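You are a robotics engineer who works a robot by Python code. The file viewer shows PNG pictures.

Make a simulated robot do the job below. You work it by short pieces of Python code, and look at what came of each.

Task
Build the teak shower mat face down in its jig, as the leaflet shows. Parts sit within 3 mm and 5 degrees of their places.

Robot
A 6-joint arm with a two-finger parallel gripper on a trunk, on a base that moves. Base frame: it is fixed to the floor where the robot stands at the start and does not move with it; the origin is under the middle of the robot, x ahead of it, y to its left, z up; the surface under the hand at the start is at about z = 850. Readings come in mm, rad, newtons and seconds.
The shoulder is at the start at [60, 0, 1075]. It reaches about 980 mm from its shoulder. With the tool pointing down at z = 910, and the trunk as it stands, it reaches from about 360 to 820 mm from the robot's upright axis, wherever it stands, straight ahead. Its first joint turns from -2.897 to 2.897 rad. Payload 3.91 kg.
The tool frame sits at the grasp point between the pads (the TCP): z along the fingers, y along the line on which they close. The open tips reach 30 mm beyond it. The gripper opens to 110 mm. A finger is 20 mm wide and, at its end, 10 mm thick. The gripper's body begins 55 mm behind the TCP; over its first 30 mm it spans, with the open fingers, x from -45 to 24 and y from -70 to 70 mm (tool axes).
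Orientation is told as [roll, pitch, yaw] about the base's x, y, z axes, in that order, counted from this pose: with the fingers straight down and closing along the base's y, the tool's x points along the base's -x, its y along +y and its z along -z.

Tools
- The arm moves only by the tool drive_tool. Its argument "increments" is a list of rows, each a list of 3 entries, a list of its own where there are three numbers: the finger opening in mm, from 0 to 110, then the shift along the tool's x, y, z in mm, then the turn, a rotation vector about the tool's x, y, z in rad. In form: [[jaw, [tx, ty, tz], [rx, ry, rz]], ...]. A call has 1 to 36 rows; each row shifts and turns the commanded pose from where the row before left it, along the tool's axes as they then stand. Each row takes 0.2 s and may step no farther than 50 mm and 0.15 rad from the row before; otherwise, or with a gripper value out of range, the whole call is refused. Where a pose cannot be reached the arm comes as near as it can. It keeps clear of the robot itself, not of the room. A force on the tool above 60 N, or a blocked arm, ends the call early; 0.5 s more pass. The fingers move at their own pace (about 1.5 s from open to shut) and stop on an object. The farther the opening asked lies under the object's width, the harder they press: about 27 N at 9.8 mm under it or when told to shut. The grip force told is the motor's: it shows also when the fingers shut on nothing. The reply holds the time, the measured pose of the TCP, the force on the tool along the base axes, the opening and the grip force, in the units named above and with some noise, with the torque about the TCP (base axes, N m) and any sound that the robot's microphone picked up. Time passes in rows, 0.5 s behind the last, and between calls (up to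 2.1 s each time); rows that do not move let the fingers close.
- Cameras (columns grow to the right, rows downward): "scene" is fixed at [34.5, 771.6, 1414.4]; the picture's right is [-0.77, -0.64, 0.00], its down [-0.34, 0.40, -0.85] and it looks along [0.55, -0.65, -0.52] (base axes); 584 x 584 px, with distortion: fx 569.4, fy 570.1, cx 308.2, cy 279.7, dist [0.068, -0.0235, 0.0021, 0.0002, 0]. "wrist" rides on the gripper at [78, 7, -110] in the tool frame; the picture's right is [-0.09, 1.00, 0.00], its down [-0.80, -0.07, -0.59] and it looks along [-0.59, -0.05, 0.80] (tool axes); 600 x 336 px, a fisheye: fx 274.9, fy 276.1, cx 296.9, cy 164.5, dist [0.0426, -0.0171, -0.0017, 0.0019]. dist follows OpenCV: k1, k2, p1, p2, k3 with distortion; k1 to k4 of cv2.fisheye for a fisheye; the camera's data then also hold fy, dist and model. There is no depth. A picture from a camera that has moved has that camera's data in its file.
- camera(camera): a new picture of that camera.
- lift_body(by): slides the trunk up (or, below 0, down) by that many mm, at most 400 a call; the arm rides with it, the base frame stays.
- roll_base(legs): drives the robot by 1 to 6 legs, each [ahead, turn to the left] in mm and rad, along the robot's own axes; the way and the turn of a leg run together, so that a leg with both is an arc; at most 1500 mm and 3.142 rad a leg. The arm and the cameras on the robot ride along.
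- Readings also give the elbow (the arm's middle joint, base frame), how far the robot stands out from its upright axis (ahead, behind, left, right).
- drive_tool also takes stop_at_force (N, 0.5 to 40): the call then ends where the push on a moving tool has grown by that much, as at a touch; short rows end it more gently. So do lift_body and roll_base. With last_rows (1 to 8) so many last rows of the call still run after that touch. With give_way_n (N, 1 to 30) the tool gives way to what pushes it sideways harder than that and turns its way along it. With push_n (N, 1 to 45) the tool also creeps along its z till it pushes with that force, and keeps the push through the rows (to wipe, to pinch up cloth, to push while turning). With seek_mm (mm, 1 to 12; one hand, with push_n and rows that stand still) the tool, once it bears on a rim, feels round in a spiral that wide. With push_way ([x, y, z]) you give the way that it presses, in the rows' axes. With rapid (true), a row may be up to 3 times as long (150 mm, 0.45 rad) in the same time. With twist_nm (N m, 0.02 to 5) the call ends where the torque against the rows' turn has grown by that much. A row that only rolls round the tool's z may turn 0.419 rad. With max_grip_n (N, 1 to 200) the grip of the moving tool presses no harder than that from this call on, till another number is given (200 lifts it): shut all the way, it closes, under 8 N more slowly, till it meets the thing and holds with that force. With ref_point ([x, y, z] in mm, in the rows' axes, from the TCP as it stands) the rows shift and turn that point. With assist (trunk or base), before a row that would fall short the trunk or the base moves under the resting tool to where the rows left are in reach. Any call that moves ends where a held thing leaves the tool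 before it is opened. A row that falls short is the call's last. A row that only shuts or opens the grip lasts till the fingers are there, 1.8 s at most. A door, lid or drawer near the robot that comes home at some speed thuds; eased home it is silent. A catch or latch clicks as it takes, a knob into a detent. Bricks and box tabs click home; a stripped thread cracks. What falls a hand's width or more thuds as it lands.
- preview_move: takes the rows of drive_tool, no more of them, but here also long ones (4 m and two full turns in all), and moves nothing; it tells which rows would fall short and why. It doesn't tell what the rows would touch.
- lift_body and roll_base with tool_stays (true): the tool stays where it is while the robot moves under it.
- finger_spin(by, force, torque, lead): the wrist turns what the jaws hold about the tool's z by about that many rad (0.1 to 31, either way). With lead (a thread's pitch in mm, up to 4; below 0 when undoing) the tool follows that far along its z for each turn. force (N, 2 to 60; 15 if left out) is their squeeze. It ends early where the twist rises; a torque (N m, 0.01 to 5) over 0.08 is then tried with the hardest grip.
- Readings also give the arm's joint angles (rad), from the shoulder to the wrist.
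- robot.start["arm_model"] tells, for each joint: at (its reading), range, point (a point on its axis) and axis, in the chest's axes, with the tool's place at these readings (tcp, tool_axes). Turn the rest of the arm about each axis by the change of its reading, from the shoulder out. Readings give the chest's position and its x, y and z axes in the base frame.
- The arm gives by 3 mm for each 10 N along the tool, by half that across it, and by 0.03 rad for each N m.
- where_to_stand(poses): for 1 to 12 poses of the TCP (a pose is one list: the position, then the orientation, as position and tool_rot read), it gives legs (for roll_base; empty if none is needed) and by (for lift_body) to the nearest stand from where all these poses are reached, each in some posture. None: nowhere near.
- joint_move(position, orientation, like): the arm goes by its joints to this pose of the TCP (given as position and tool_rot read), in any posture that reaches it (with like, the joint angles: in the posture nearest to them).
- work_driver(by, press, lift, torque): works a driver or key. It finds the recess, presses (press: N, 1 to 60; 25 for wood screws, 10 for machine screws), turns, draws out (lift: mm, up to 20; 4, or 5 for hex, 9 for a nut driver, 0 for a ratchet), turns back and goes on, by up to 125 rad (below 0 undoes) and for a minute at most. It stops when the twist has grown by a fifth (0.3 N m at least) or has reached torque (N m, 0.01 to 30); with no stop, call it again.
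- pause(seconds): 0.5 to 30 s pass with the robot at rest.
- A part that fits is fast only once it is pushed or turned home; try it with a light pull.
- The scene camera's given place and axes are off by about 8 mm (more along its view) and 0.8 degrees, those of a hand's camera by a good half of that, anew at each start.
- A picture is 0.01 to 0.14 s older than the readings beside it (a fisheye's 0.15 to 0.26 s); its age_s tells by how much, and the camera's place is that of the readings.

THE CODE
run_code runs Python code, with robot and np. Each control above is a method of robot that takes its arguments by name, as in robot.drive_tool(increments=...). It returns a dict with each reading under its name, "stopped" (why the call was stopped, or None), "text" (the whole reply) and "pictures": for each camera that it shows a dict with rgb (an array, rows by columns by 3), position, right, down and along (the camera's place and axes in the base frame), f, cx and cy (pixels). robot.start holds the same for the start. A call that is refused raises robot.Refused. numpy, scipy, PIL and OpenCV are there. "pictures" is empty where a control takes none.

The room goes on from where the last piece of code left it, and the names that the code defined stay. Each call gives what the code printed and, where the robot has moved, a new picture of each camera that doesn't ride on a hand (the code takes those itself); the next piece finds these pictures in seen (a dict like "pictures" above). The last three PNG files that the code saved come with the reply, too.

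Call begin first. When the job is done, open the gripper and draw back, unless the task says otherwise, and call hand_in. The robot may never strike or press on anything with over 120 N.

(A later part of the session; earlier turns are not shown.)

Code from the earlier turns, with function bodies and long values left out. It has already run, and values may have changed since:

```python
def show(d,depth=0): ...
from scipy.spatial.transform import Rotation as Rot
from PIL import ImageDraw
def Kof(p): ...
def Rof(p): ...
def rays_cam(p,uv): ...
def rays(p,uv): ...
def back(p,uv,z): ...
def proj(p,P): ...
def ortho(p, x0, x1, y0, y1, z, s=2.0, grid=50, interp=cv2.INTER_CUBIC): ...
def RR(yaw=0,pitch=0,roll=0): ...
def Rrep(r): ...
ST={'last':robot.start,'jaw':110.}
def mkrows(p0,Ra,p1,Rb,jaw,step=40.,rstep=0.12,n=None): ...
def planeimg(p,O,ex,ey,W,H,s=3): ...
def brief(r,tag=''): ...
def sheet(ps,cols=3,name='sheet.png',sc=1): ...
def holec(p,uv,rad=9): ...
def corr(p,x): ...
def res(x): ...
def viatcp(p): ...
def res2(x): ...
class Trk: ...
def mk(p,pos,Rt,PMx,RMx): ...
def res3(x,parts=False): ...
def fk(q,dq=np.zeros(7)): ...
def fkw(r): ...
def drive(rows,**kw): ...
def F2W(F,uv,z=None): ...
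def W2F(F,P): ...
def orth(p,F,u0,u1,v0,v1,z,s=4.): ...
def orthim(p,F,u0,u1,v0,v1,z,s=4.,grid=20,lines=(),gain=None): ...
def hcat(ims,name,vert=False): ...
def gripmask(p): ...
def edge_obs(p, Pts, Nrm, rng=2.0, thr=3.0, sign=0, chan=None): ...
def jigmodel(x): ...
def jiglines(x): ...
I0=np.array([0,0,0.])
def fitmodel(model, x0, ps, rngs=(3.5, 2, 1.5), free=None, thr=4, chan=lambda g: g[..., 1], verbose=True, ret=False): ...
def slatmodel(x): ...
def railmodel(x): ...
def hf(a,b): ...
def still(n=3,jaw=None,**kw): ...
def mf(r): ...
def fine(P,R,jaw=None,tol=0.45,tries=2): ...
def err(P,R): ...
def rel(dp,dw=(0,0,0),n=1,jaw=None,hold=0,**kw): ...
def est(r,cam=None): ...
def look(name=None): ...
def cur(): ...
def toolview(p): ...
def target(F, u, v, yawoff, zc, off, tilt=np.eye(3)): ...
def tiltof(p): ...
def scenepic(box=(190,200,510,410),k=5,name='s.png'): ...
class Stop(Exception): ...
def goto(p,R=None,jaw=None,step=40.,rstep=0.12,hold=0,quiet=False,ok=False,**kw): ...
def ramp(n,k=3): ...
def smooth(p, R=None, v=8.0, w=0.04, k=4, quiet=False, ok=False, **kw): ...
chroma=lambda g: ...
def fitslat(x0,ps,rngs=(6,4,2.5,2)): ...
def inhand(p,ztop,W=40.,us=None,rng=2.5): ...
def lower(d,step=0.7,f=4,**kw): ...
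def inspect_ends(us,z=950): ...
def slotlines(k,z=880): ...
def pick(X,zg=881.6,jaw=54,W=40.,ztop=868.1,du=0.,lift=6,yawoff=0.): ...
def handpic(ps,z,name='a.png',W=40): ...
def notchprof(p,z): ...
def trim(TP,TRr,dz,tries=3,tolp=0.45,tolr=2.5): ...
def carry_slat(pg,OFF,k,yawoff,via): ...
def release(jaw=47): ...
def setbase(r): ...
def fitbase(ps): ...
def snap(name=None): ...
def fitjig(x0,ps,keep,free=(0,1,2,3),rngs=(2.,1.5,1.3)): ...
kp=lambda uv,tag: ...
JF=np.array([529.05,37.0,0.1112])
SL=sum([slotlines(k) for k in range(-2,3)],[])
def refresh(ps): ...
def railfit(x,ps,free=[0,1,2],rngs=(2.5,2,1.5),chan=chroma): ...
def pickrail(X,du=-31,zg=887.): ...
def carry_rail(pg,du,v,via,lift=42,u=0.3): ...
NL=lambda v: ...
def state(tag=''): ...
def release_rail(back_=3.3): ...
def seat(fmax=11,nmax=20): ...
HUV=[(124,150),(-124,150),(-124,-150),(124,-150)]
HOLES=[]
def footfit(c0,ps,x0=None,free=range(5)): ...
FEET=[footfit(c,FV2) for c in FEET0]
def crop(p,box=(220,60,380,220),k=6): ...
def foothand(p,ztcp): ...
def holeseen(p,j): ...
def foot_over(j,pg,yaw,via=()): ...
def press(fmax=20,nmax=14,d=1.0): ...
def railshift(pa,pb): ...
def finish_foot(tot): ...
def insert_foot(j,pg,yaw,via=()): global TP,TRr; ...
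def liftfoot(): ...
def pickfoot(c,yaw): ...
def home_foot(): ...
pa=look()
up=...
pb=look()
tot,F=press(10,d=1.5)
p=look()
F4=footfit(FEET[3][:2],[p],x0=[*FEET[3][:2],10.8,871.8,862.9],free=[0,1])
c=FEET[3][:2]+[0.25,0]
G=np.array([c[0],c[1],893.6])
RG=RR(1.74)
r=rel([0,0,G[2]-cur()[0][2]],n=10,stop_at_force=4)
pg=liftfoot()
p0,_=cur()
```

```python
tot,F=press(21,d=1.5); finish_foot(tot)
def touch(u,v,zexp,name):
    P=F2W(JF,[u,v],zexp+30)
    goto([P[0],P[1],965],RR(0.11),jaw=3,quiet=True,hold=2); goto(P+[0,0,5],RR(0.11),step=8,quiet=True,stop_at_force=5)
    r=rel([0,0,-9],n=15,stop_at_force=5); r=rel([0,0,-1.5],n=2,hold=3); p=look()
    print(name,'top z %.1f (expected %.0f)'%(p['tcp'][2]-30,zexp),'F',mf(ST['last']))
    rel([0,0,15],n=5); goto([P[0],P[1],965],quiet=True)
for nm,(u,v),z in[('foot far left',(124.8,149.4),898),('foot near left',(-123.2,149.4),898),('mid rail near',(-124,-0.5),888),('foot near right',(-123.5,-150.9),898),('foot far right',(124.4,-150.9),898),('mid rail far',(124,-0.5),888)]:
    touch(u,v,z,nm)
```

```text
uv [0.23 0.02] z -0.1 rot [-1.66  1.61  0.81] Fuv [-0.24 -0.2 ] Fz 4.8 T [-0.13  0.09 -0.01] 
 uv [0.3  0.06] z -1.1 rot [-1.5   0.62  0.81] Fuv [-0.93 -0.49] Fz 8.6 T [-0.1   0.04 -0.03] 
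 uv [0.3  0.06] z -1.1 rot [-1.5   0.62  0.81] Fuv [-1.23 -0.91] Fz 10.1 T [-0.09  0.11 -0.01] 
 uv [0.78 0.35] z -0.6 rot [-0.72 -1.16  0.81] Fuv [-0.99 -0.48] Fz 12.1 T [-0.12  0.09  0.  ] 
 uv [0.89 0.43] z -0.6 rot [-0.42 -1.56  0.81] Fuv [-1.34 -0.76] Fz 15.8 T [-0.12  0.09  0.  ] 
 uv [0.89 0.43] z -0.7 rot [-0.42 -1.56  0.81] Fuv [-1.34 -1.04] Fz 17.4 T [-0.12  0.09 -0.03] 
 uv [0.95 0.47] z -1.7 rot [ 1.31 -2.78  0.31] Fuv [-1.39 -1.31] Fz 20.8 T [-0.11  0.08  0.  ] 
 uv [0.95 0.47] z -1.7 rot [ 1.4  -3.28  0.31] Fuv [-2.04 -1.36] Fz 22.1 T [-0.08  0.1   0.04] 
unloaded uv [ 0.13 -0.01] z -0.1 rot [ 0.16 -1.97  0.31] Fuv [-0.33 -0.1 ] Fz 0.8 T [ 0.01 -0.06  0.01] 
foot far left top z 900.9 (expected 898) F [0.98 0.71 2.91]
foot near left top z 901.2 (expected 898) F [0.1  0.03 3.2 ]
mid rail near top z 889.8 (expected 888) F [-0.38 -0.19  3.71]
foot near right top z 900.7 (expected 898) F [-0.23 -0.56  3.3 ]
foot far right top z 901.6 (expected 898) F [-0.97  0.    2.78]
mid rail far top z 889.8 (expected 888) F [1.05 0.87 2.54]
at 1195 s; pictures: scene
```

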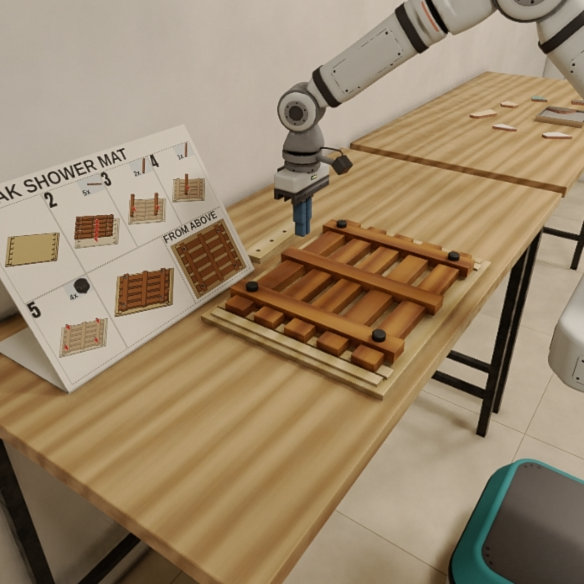

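```python
FIN=[]
for u,v in[(90,110),(-70,110),(-70,-110),(90,-110)]:
    goto(F2W(JF,[u,v],1030),RR(JF[2]),jaw=110,quiet=True); FIN.append(look())
RL=[F2W(JF,np.array([[a*160,v+b*18] for a,b in[(1,1),(1,-1),(-1,-1),(-1,1),(1,1)]]),888) for v in(-150,0,150)]
an=np.linspace(0,2*np.pi,25); FL=[F2W(JF,np.c_[u+9.5*np.cos(an),v+9.5*np.sin(an)],898) for u,v in HUV]
L=SL+RL+FL
top=hcat([orthim(FIN[0],JF,10,180,-25,225,884,s=3.6,grid=0,lines=L),orthim(FIN[3],JF,10,180,-225,25,884,s=3.6,grid=0,lines=L)],None)
bot=hcat([orthim(FIN[1],JF,-170,10,-25,225,884,s=3.6,grid=0,lines=L),orthim(FIN[2],JF,-170,10,-225,25,884,s=3.6,grid=0,lines=L)],None)
hcat([top,bot],'a.png',True)
for j,(u,v) in enumerate(HUV):
    x=footfit(HOLES[j][:2],[FIN[j]],x0=[*HOLES[j][:2],10.8,897.4,888.6],free=[0,1]); print('foot',W2F(JF,x[:2]))
goto([480,-330,1100],RR(0.1),jaw=110); sq=scenepic()
```

```text
1 0.1 [637.16 199.64  10.8  897.4  888.6 ]
foot [125.5  149.64]
1 0.11 [390.17 172.49  10.8  897.4  888.6 ]
foot [-122.99  150.06]
1 0.1 [ 423.54 -126.58   10.8   897.4   888.6 ]
foot [-123.01 -150.86]
1 0.1 [670.06 -98.79  10.8  897.4  888.6 ]
foot [ 125.07 -150.6 ]
 t 1204.8 p [479.1, -330.9, 1100.6] rot [-0.003, -0.001, 0.1] F [0.1, 0.0, 0.5] T [-0.02, -0.04, -0.01] w 109.5 g 0.1 stop None
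at 1205 s; pictures: scene, a.png, s.png
```

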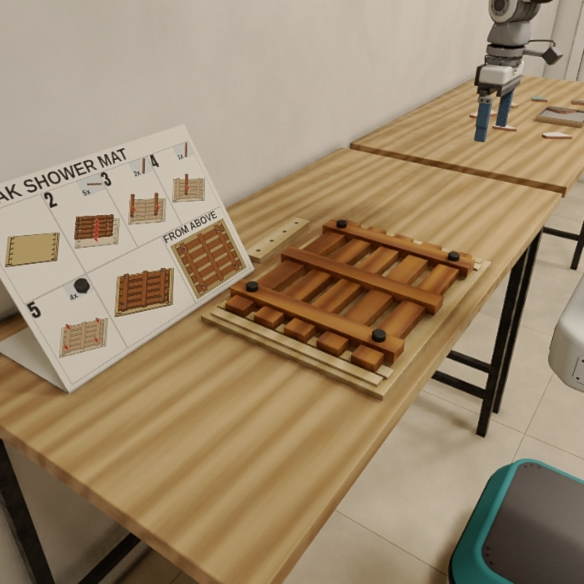

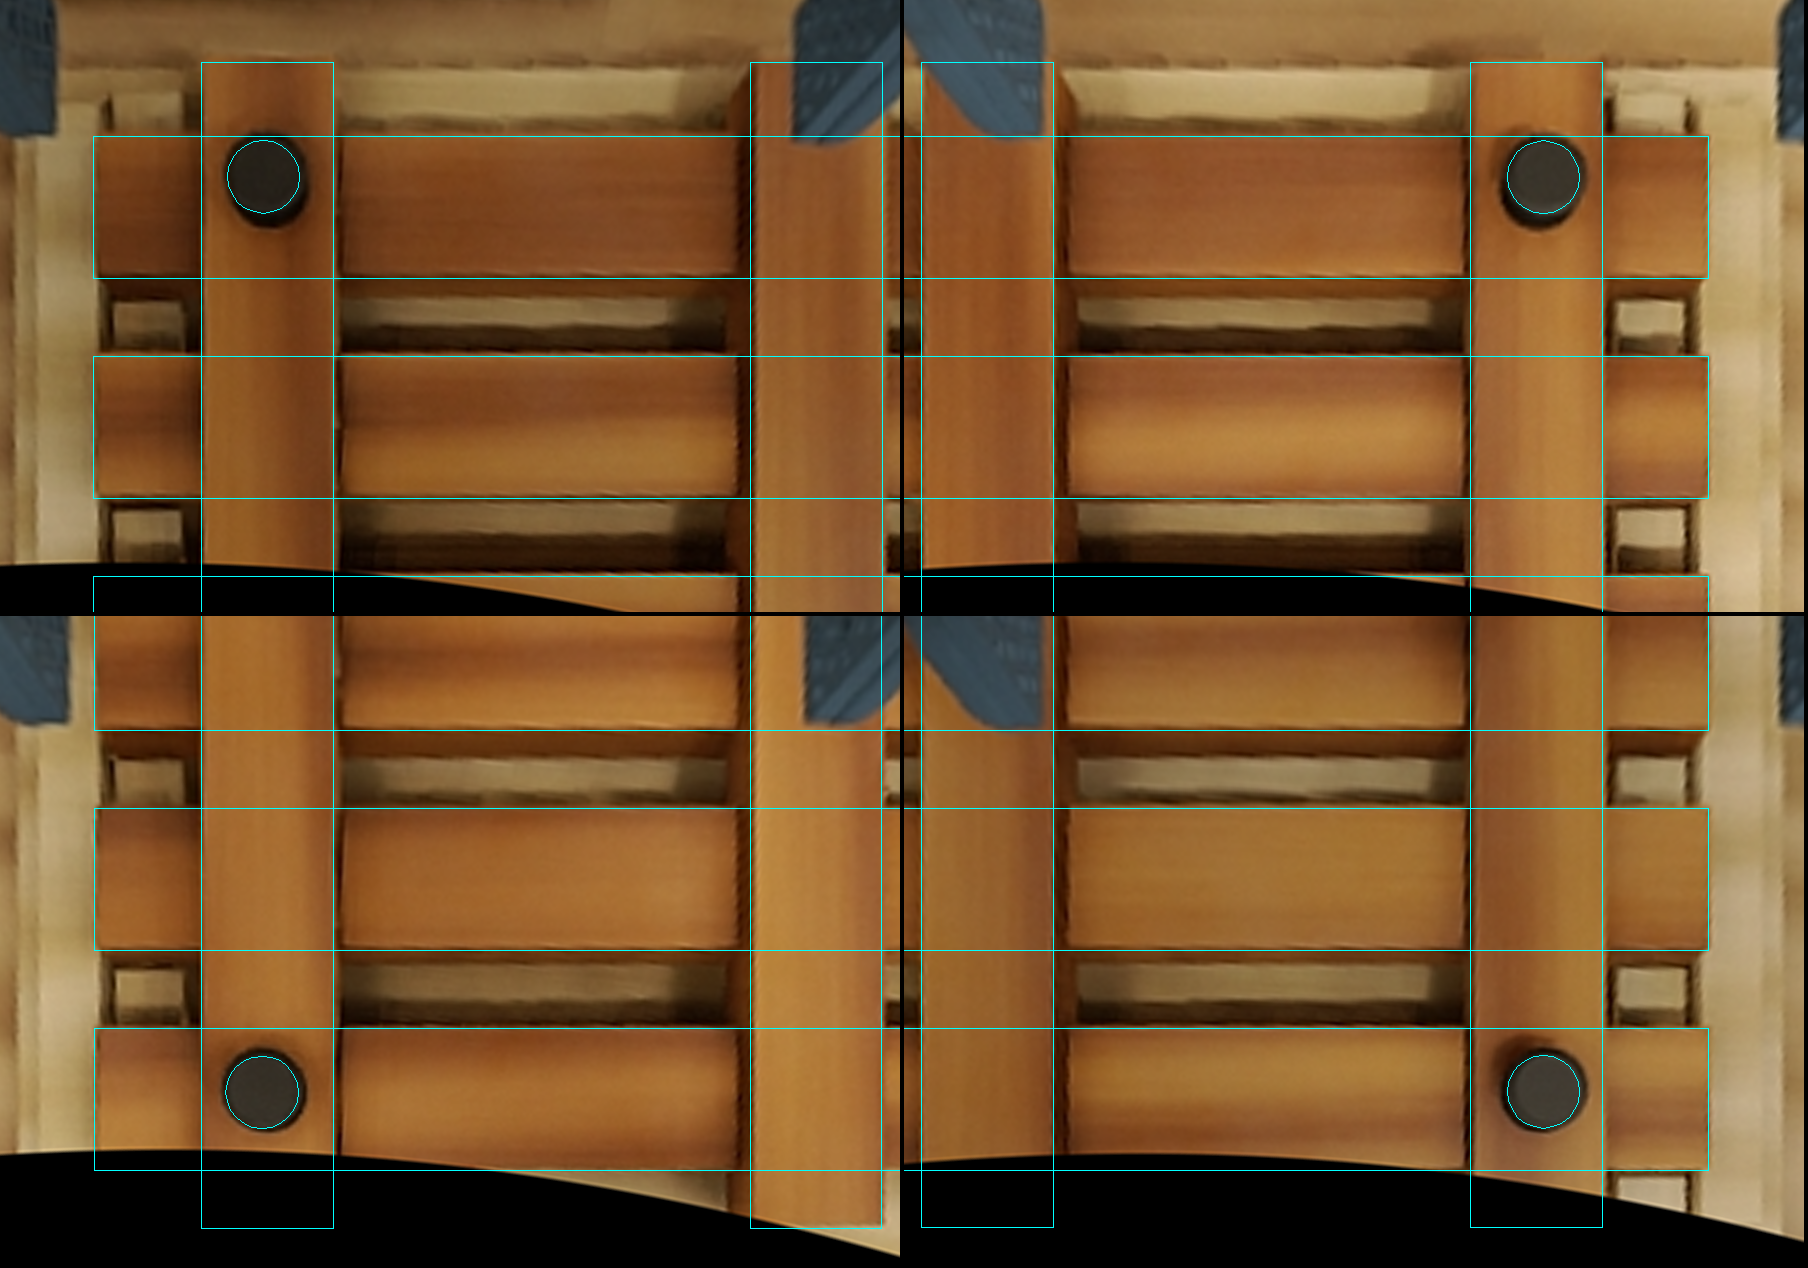

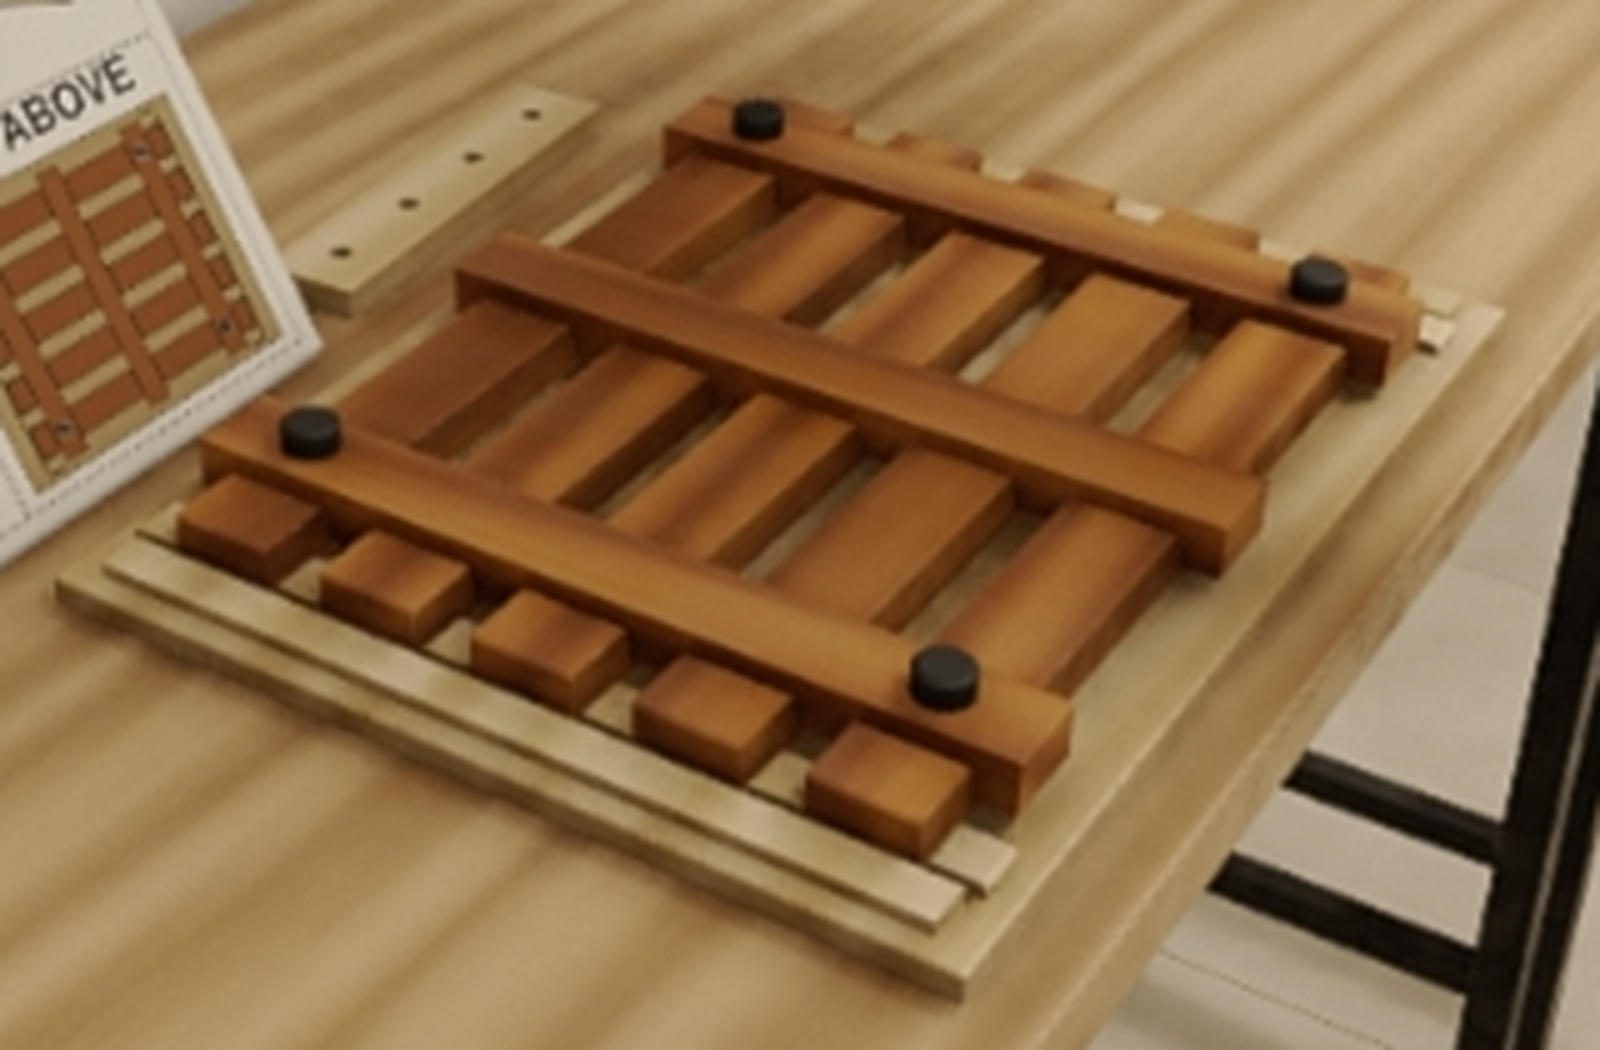

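```python
goto([560,-60,975],RR(0.11),jaw=3,quiet=True)
def touch2(u,v,zexp,name,yaw=0.11):
    P=F2W(JF,[u,v],zexp+30)
    goto([P[0],P[1],965],RR(yaw),jaw=3,quiet=True,hold=1); goto(P+[0,0,7],RR(yaw),step=8,quiet=True,stop_at_force=5)
    r=rel([0,0,-11],n=18,stop_at_force=5); r=rel([0,0,-1.5],n=2,hold=3); p=look()
    print(name,'top z %.1f (expected %.0f)'%(p['tcp'][2]-30,zexp),'F',mf(ST['last']),p['read']['position'][2]-30)
    rel([0,0,15],n=5); goto([P[0],P[1],965],quiet=True)
touch2(0,-150.5,888,'right rail'); touch2(0,-75,880,'slat'); touch2(0,-0.5,888,'mid rail'); touch2(0,149.5,888,'left rail'); touch2(163,70,862,'jig floor')
c=W2F(JF,(FEET[0][:2]+FEET[1][:2])/2); touch2(c[0],c[1],862,'holder',0.17)
# side view of the near left corner
goto([560,60,975],quiet=True); goto(F2W(JF,[-100,245],965),RR(0.11-1.571),jaw=110,quiet=True)
goto(F2W(JF,[-124,205],935),RR(0.11-1.571)@Rot.from_rotvec([0,-0.75,0]).as_matrix(),quiet=True); p=look()
O=F2W(JF,[-20,167.5],905); im=planeimg(p,O,F2W([0,0,JF[2]],[-1,0],0),np.array([0,0,-1.]),160,50,s=10); d=ImageDraw.Draw(im)
for z in(868,874,880,888): d.line([1420,(905-z)*10,1500,(905-z)*10],fill=(0,255,255)); d.text((1505,(905-z)*10-5),str(z),fill=(0,0,255))
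im.save('a.png'); crop(p,(170,20,430,200),6).save('b.png')
```

```text
right rail top z 890.1 (expected 888) F [-0.12 -0.07  3.18] 889.9
slat top z 881.1 (expected 880) F [-0.16 -0.18  3.46] 882.4
mid rail top z 889.8 (expected 888) F [-0.41 -0.3   3.12] 890.0
left rail top z 890.5 (expected 888) F [-0.27  0.04  2.44] 891.3
jig floor top z 862.1 (expected 862) F [-1.93  1.28  3.17] 862.4
holder top z 864.1 (expected 862) F [1.13 0.36 2.7 ] 864.5
at 1277 s; pictures: scene, a.png, b.png
```

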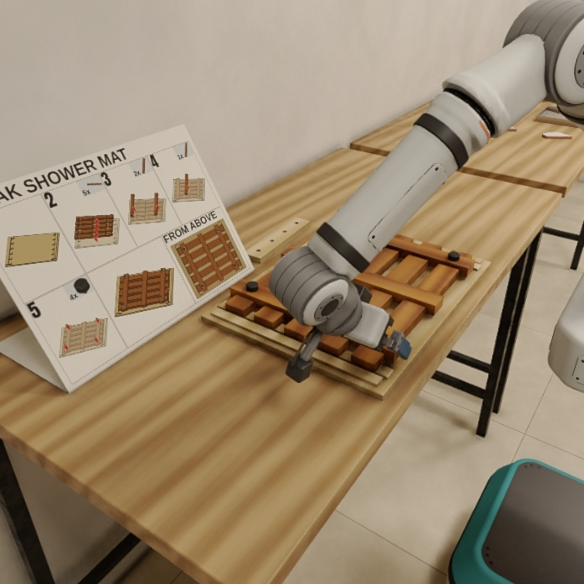

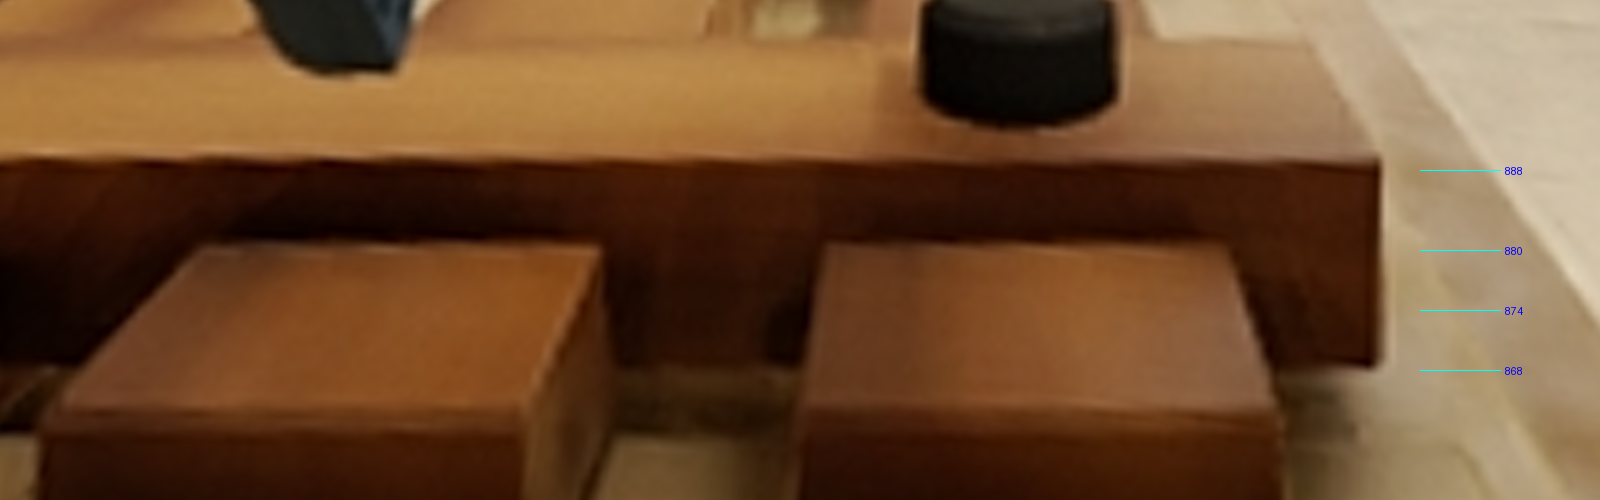

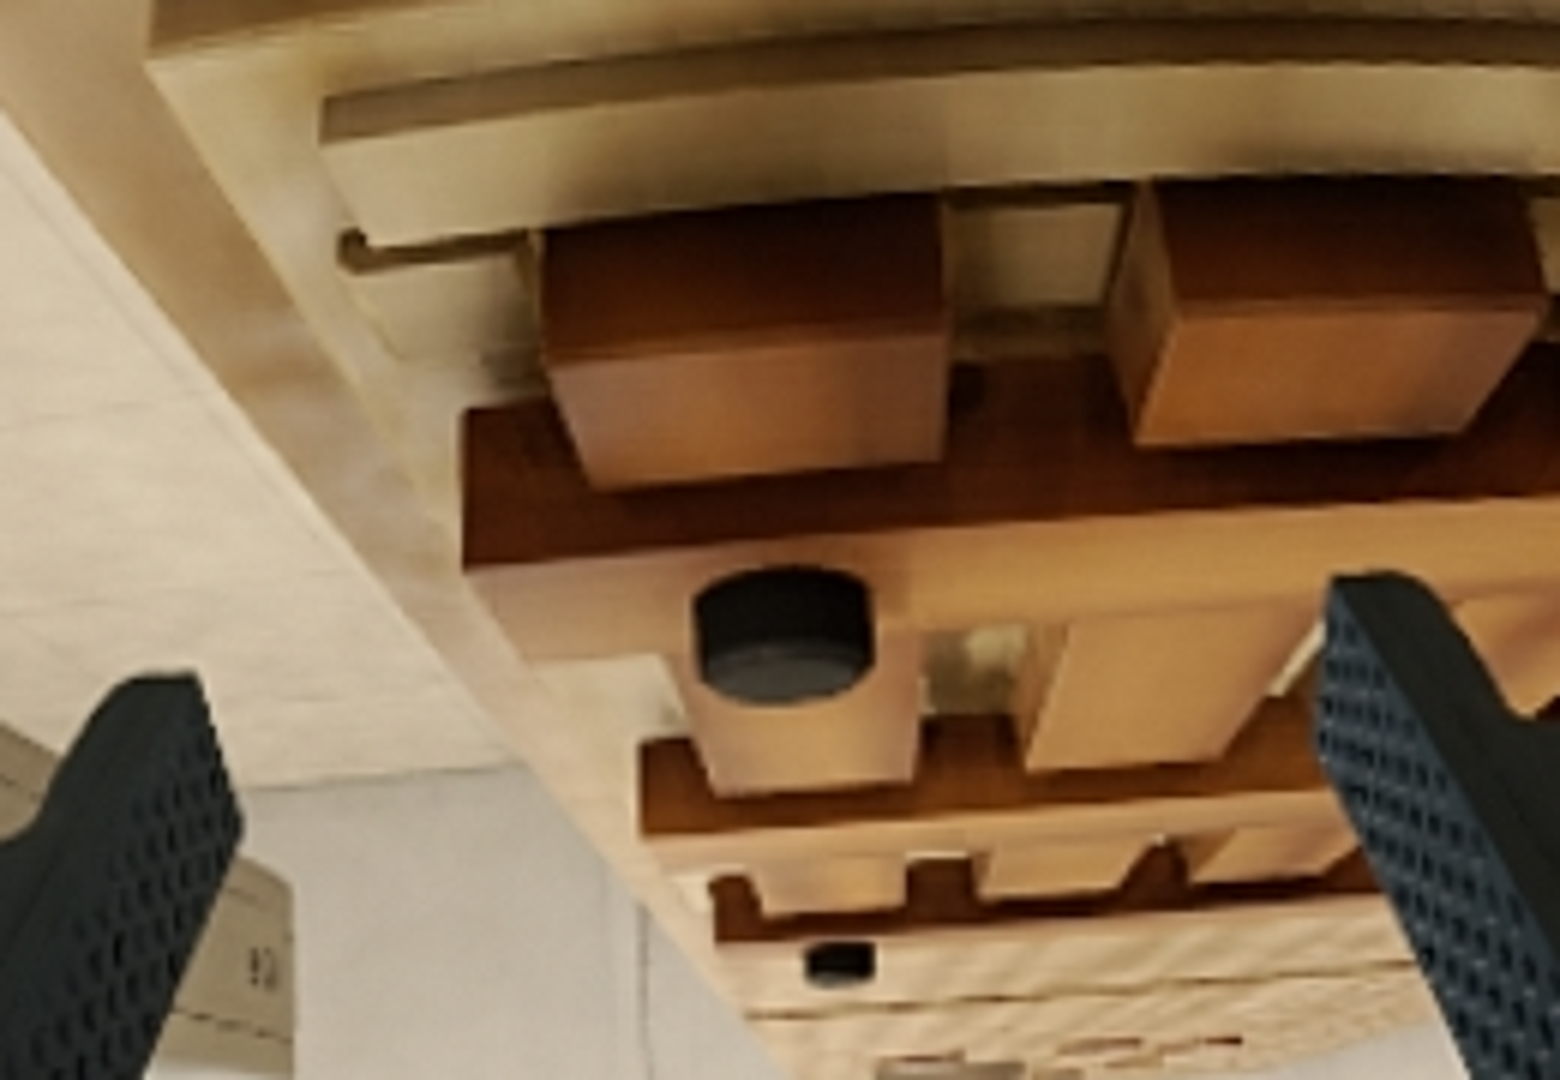

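```python
goto(cur()[0]+[0,0,90],step=20,quiet=True)
goto([450,150,1080],RR(0.1),quiet=True)
goto([460,-350,1120],RR(0.1),jaw=110)
robot.pause(seconds=2); sq=scenepic()
```

```text
t 1285.3 p [458.6, -352.6, 1120.4] rot [0.001, -0.002, 0.095] F [-0.5, 0.0, -0.3] T [0.01, 0.01, -0.03] w 109.9 g 0.1 stop None
at 1287 s; pictures: scene, s.png
```

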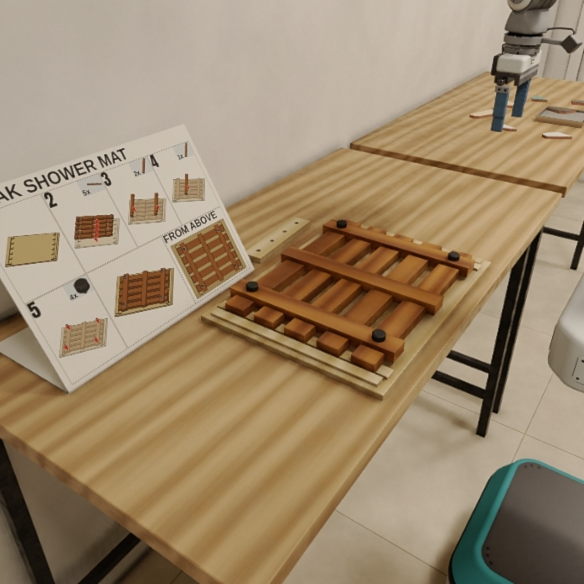

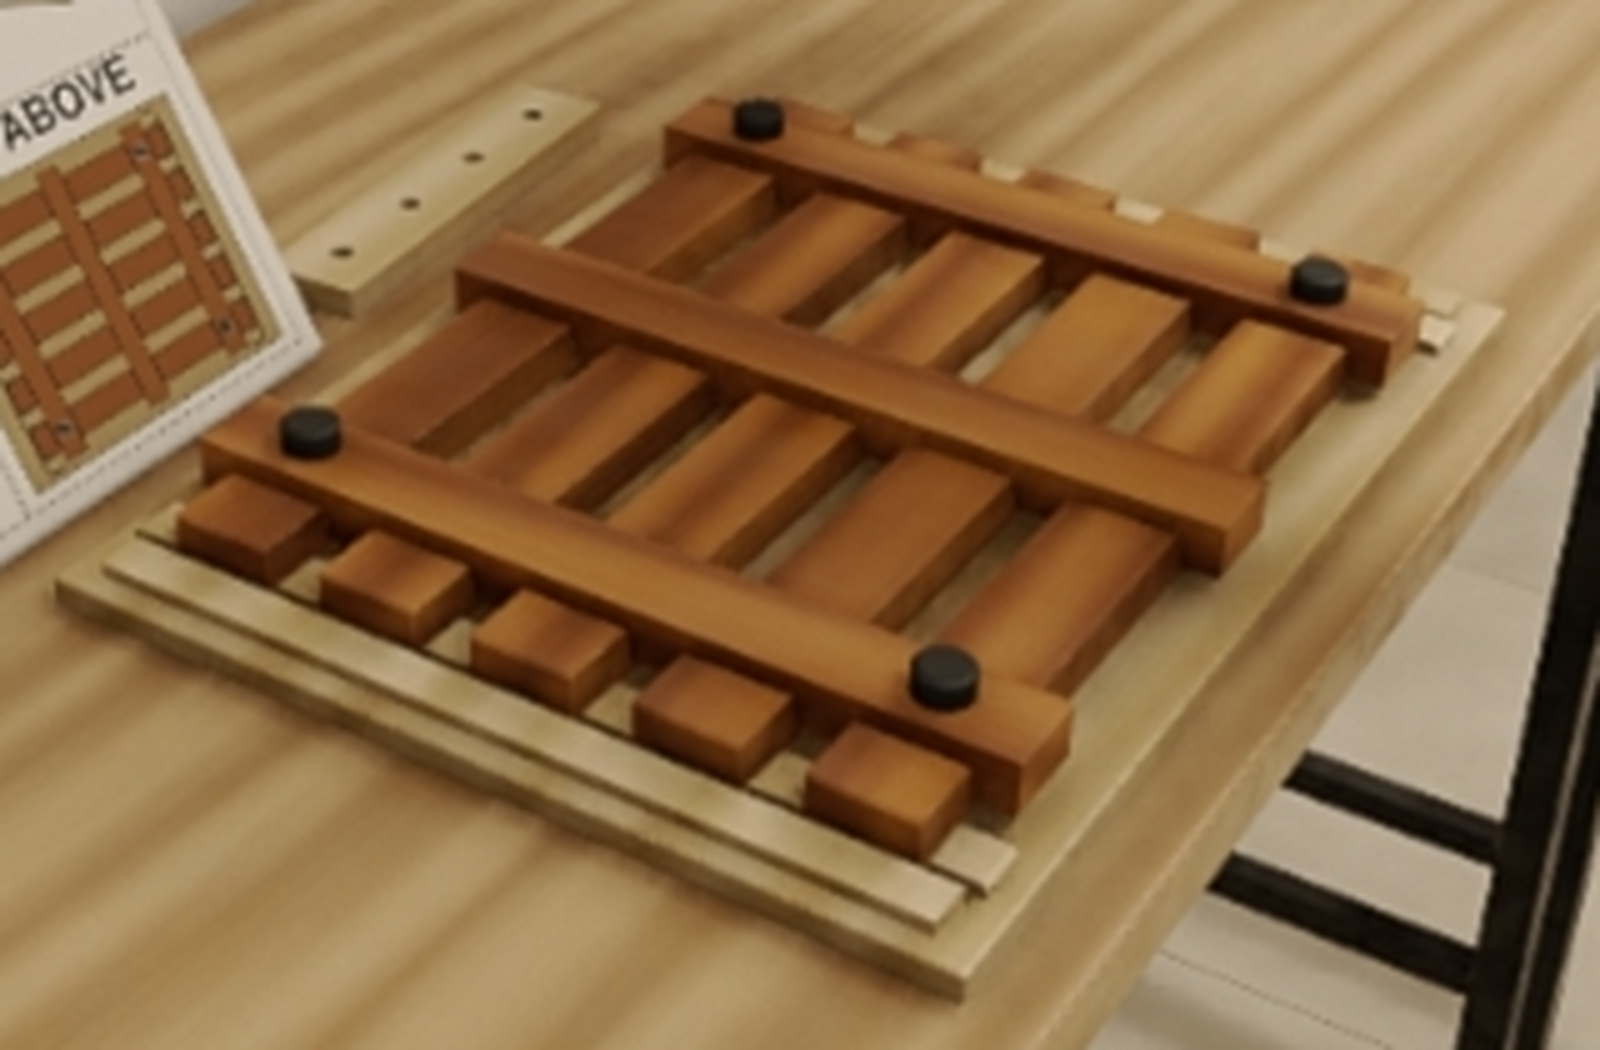

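Request:
hand_in()

```text
Handed in.
```

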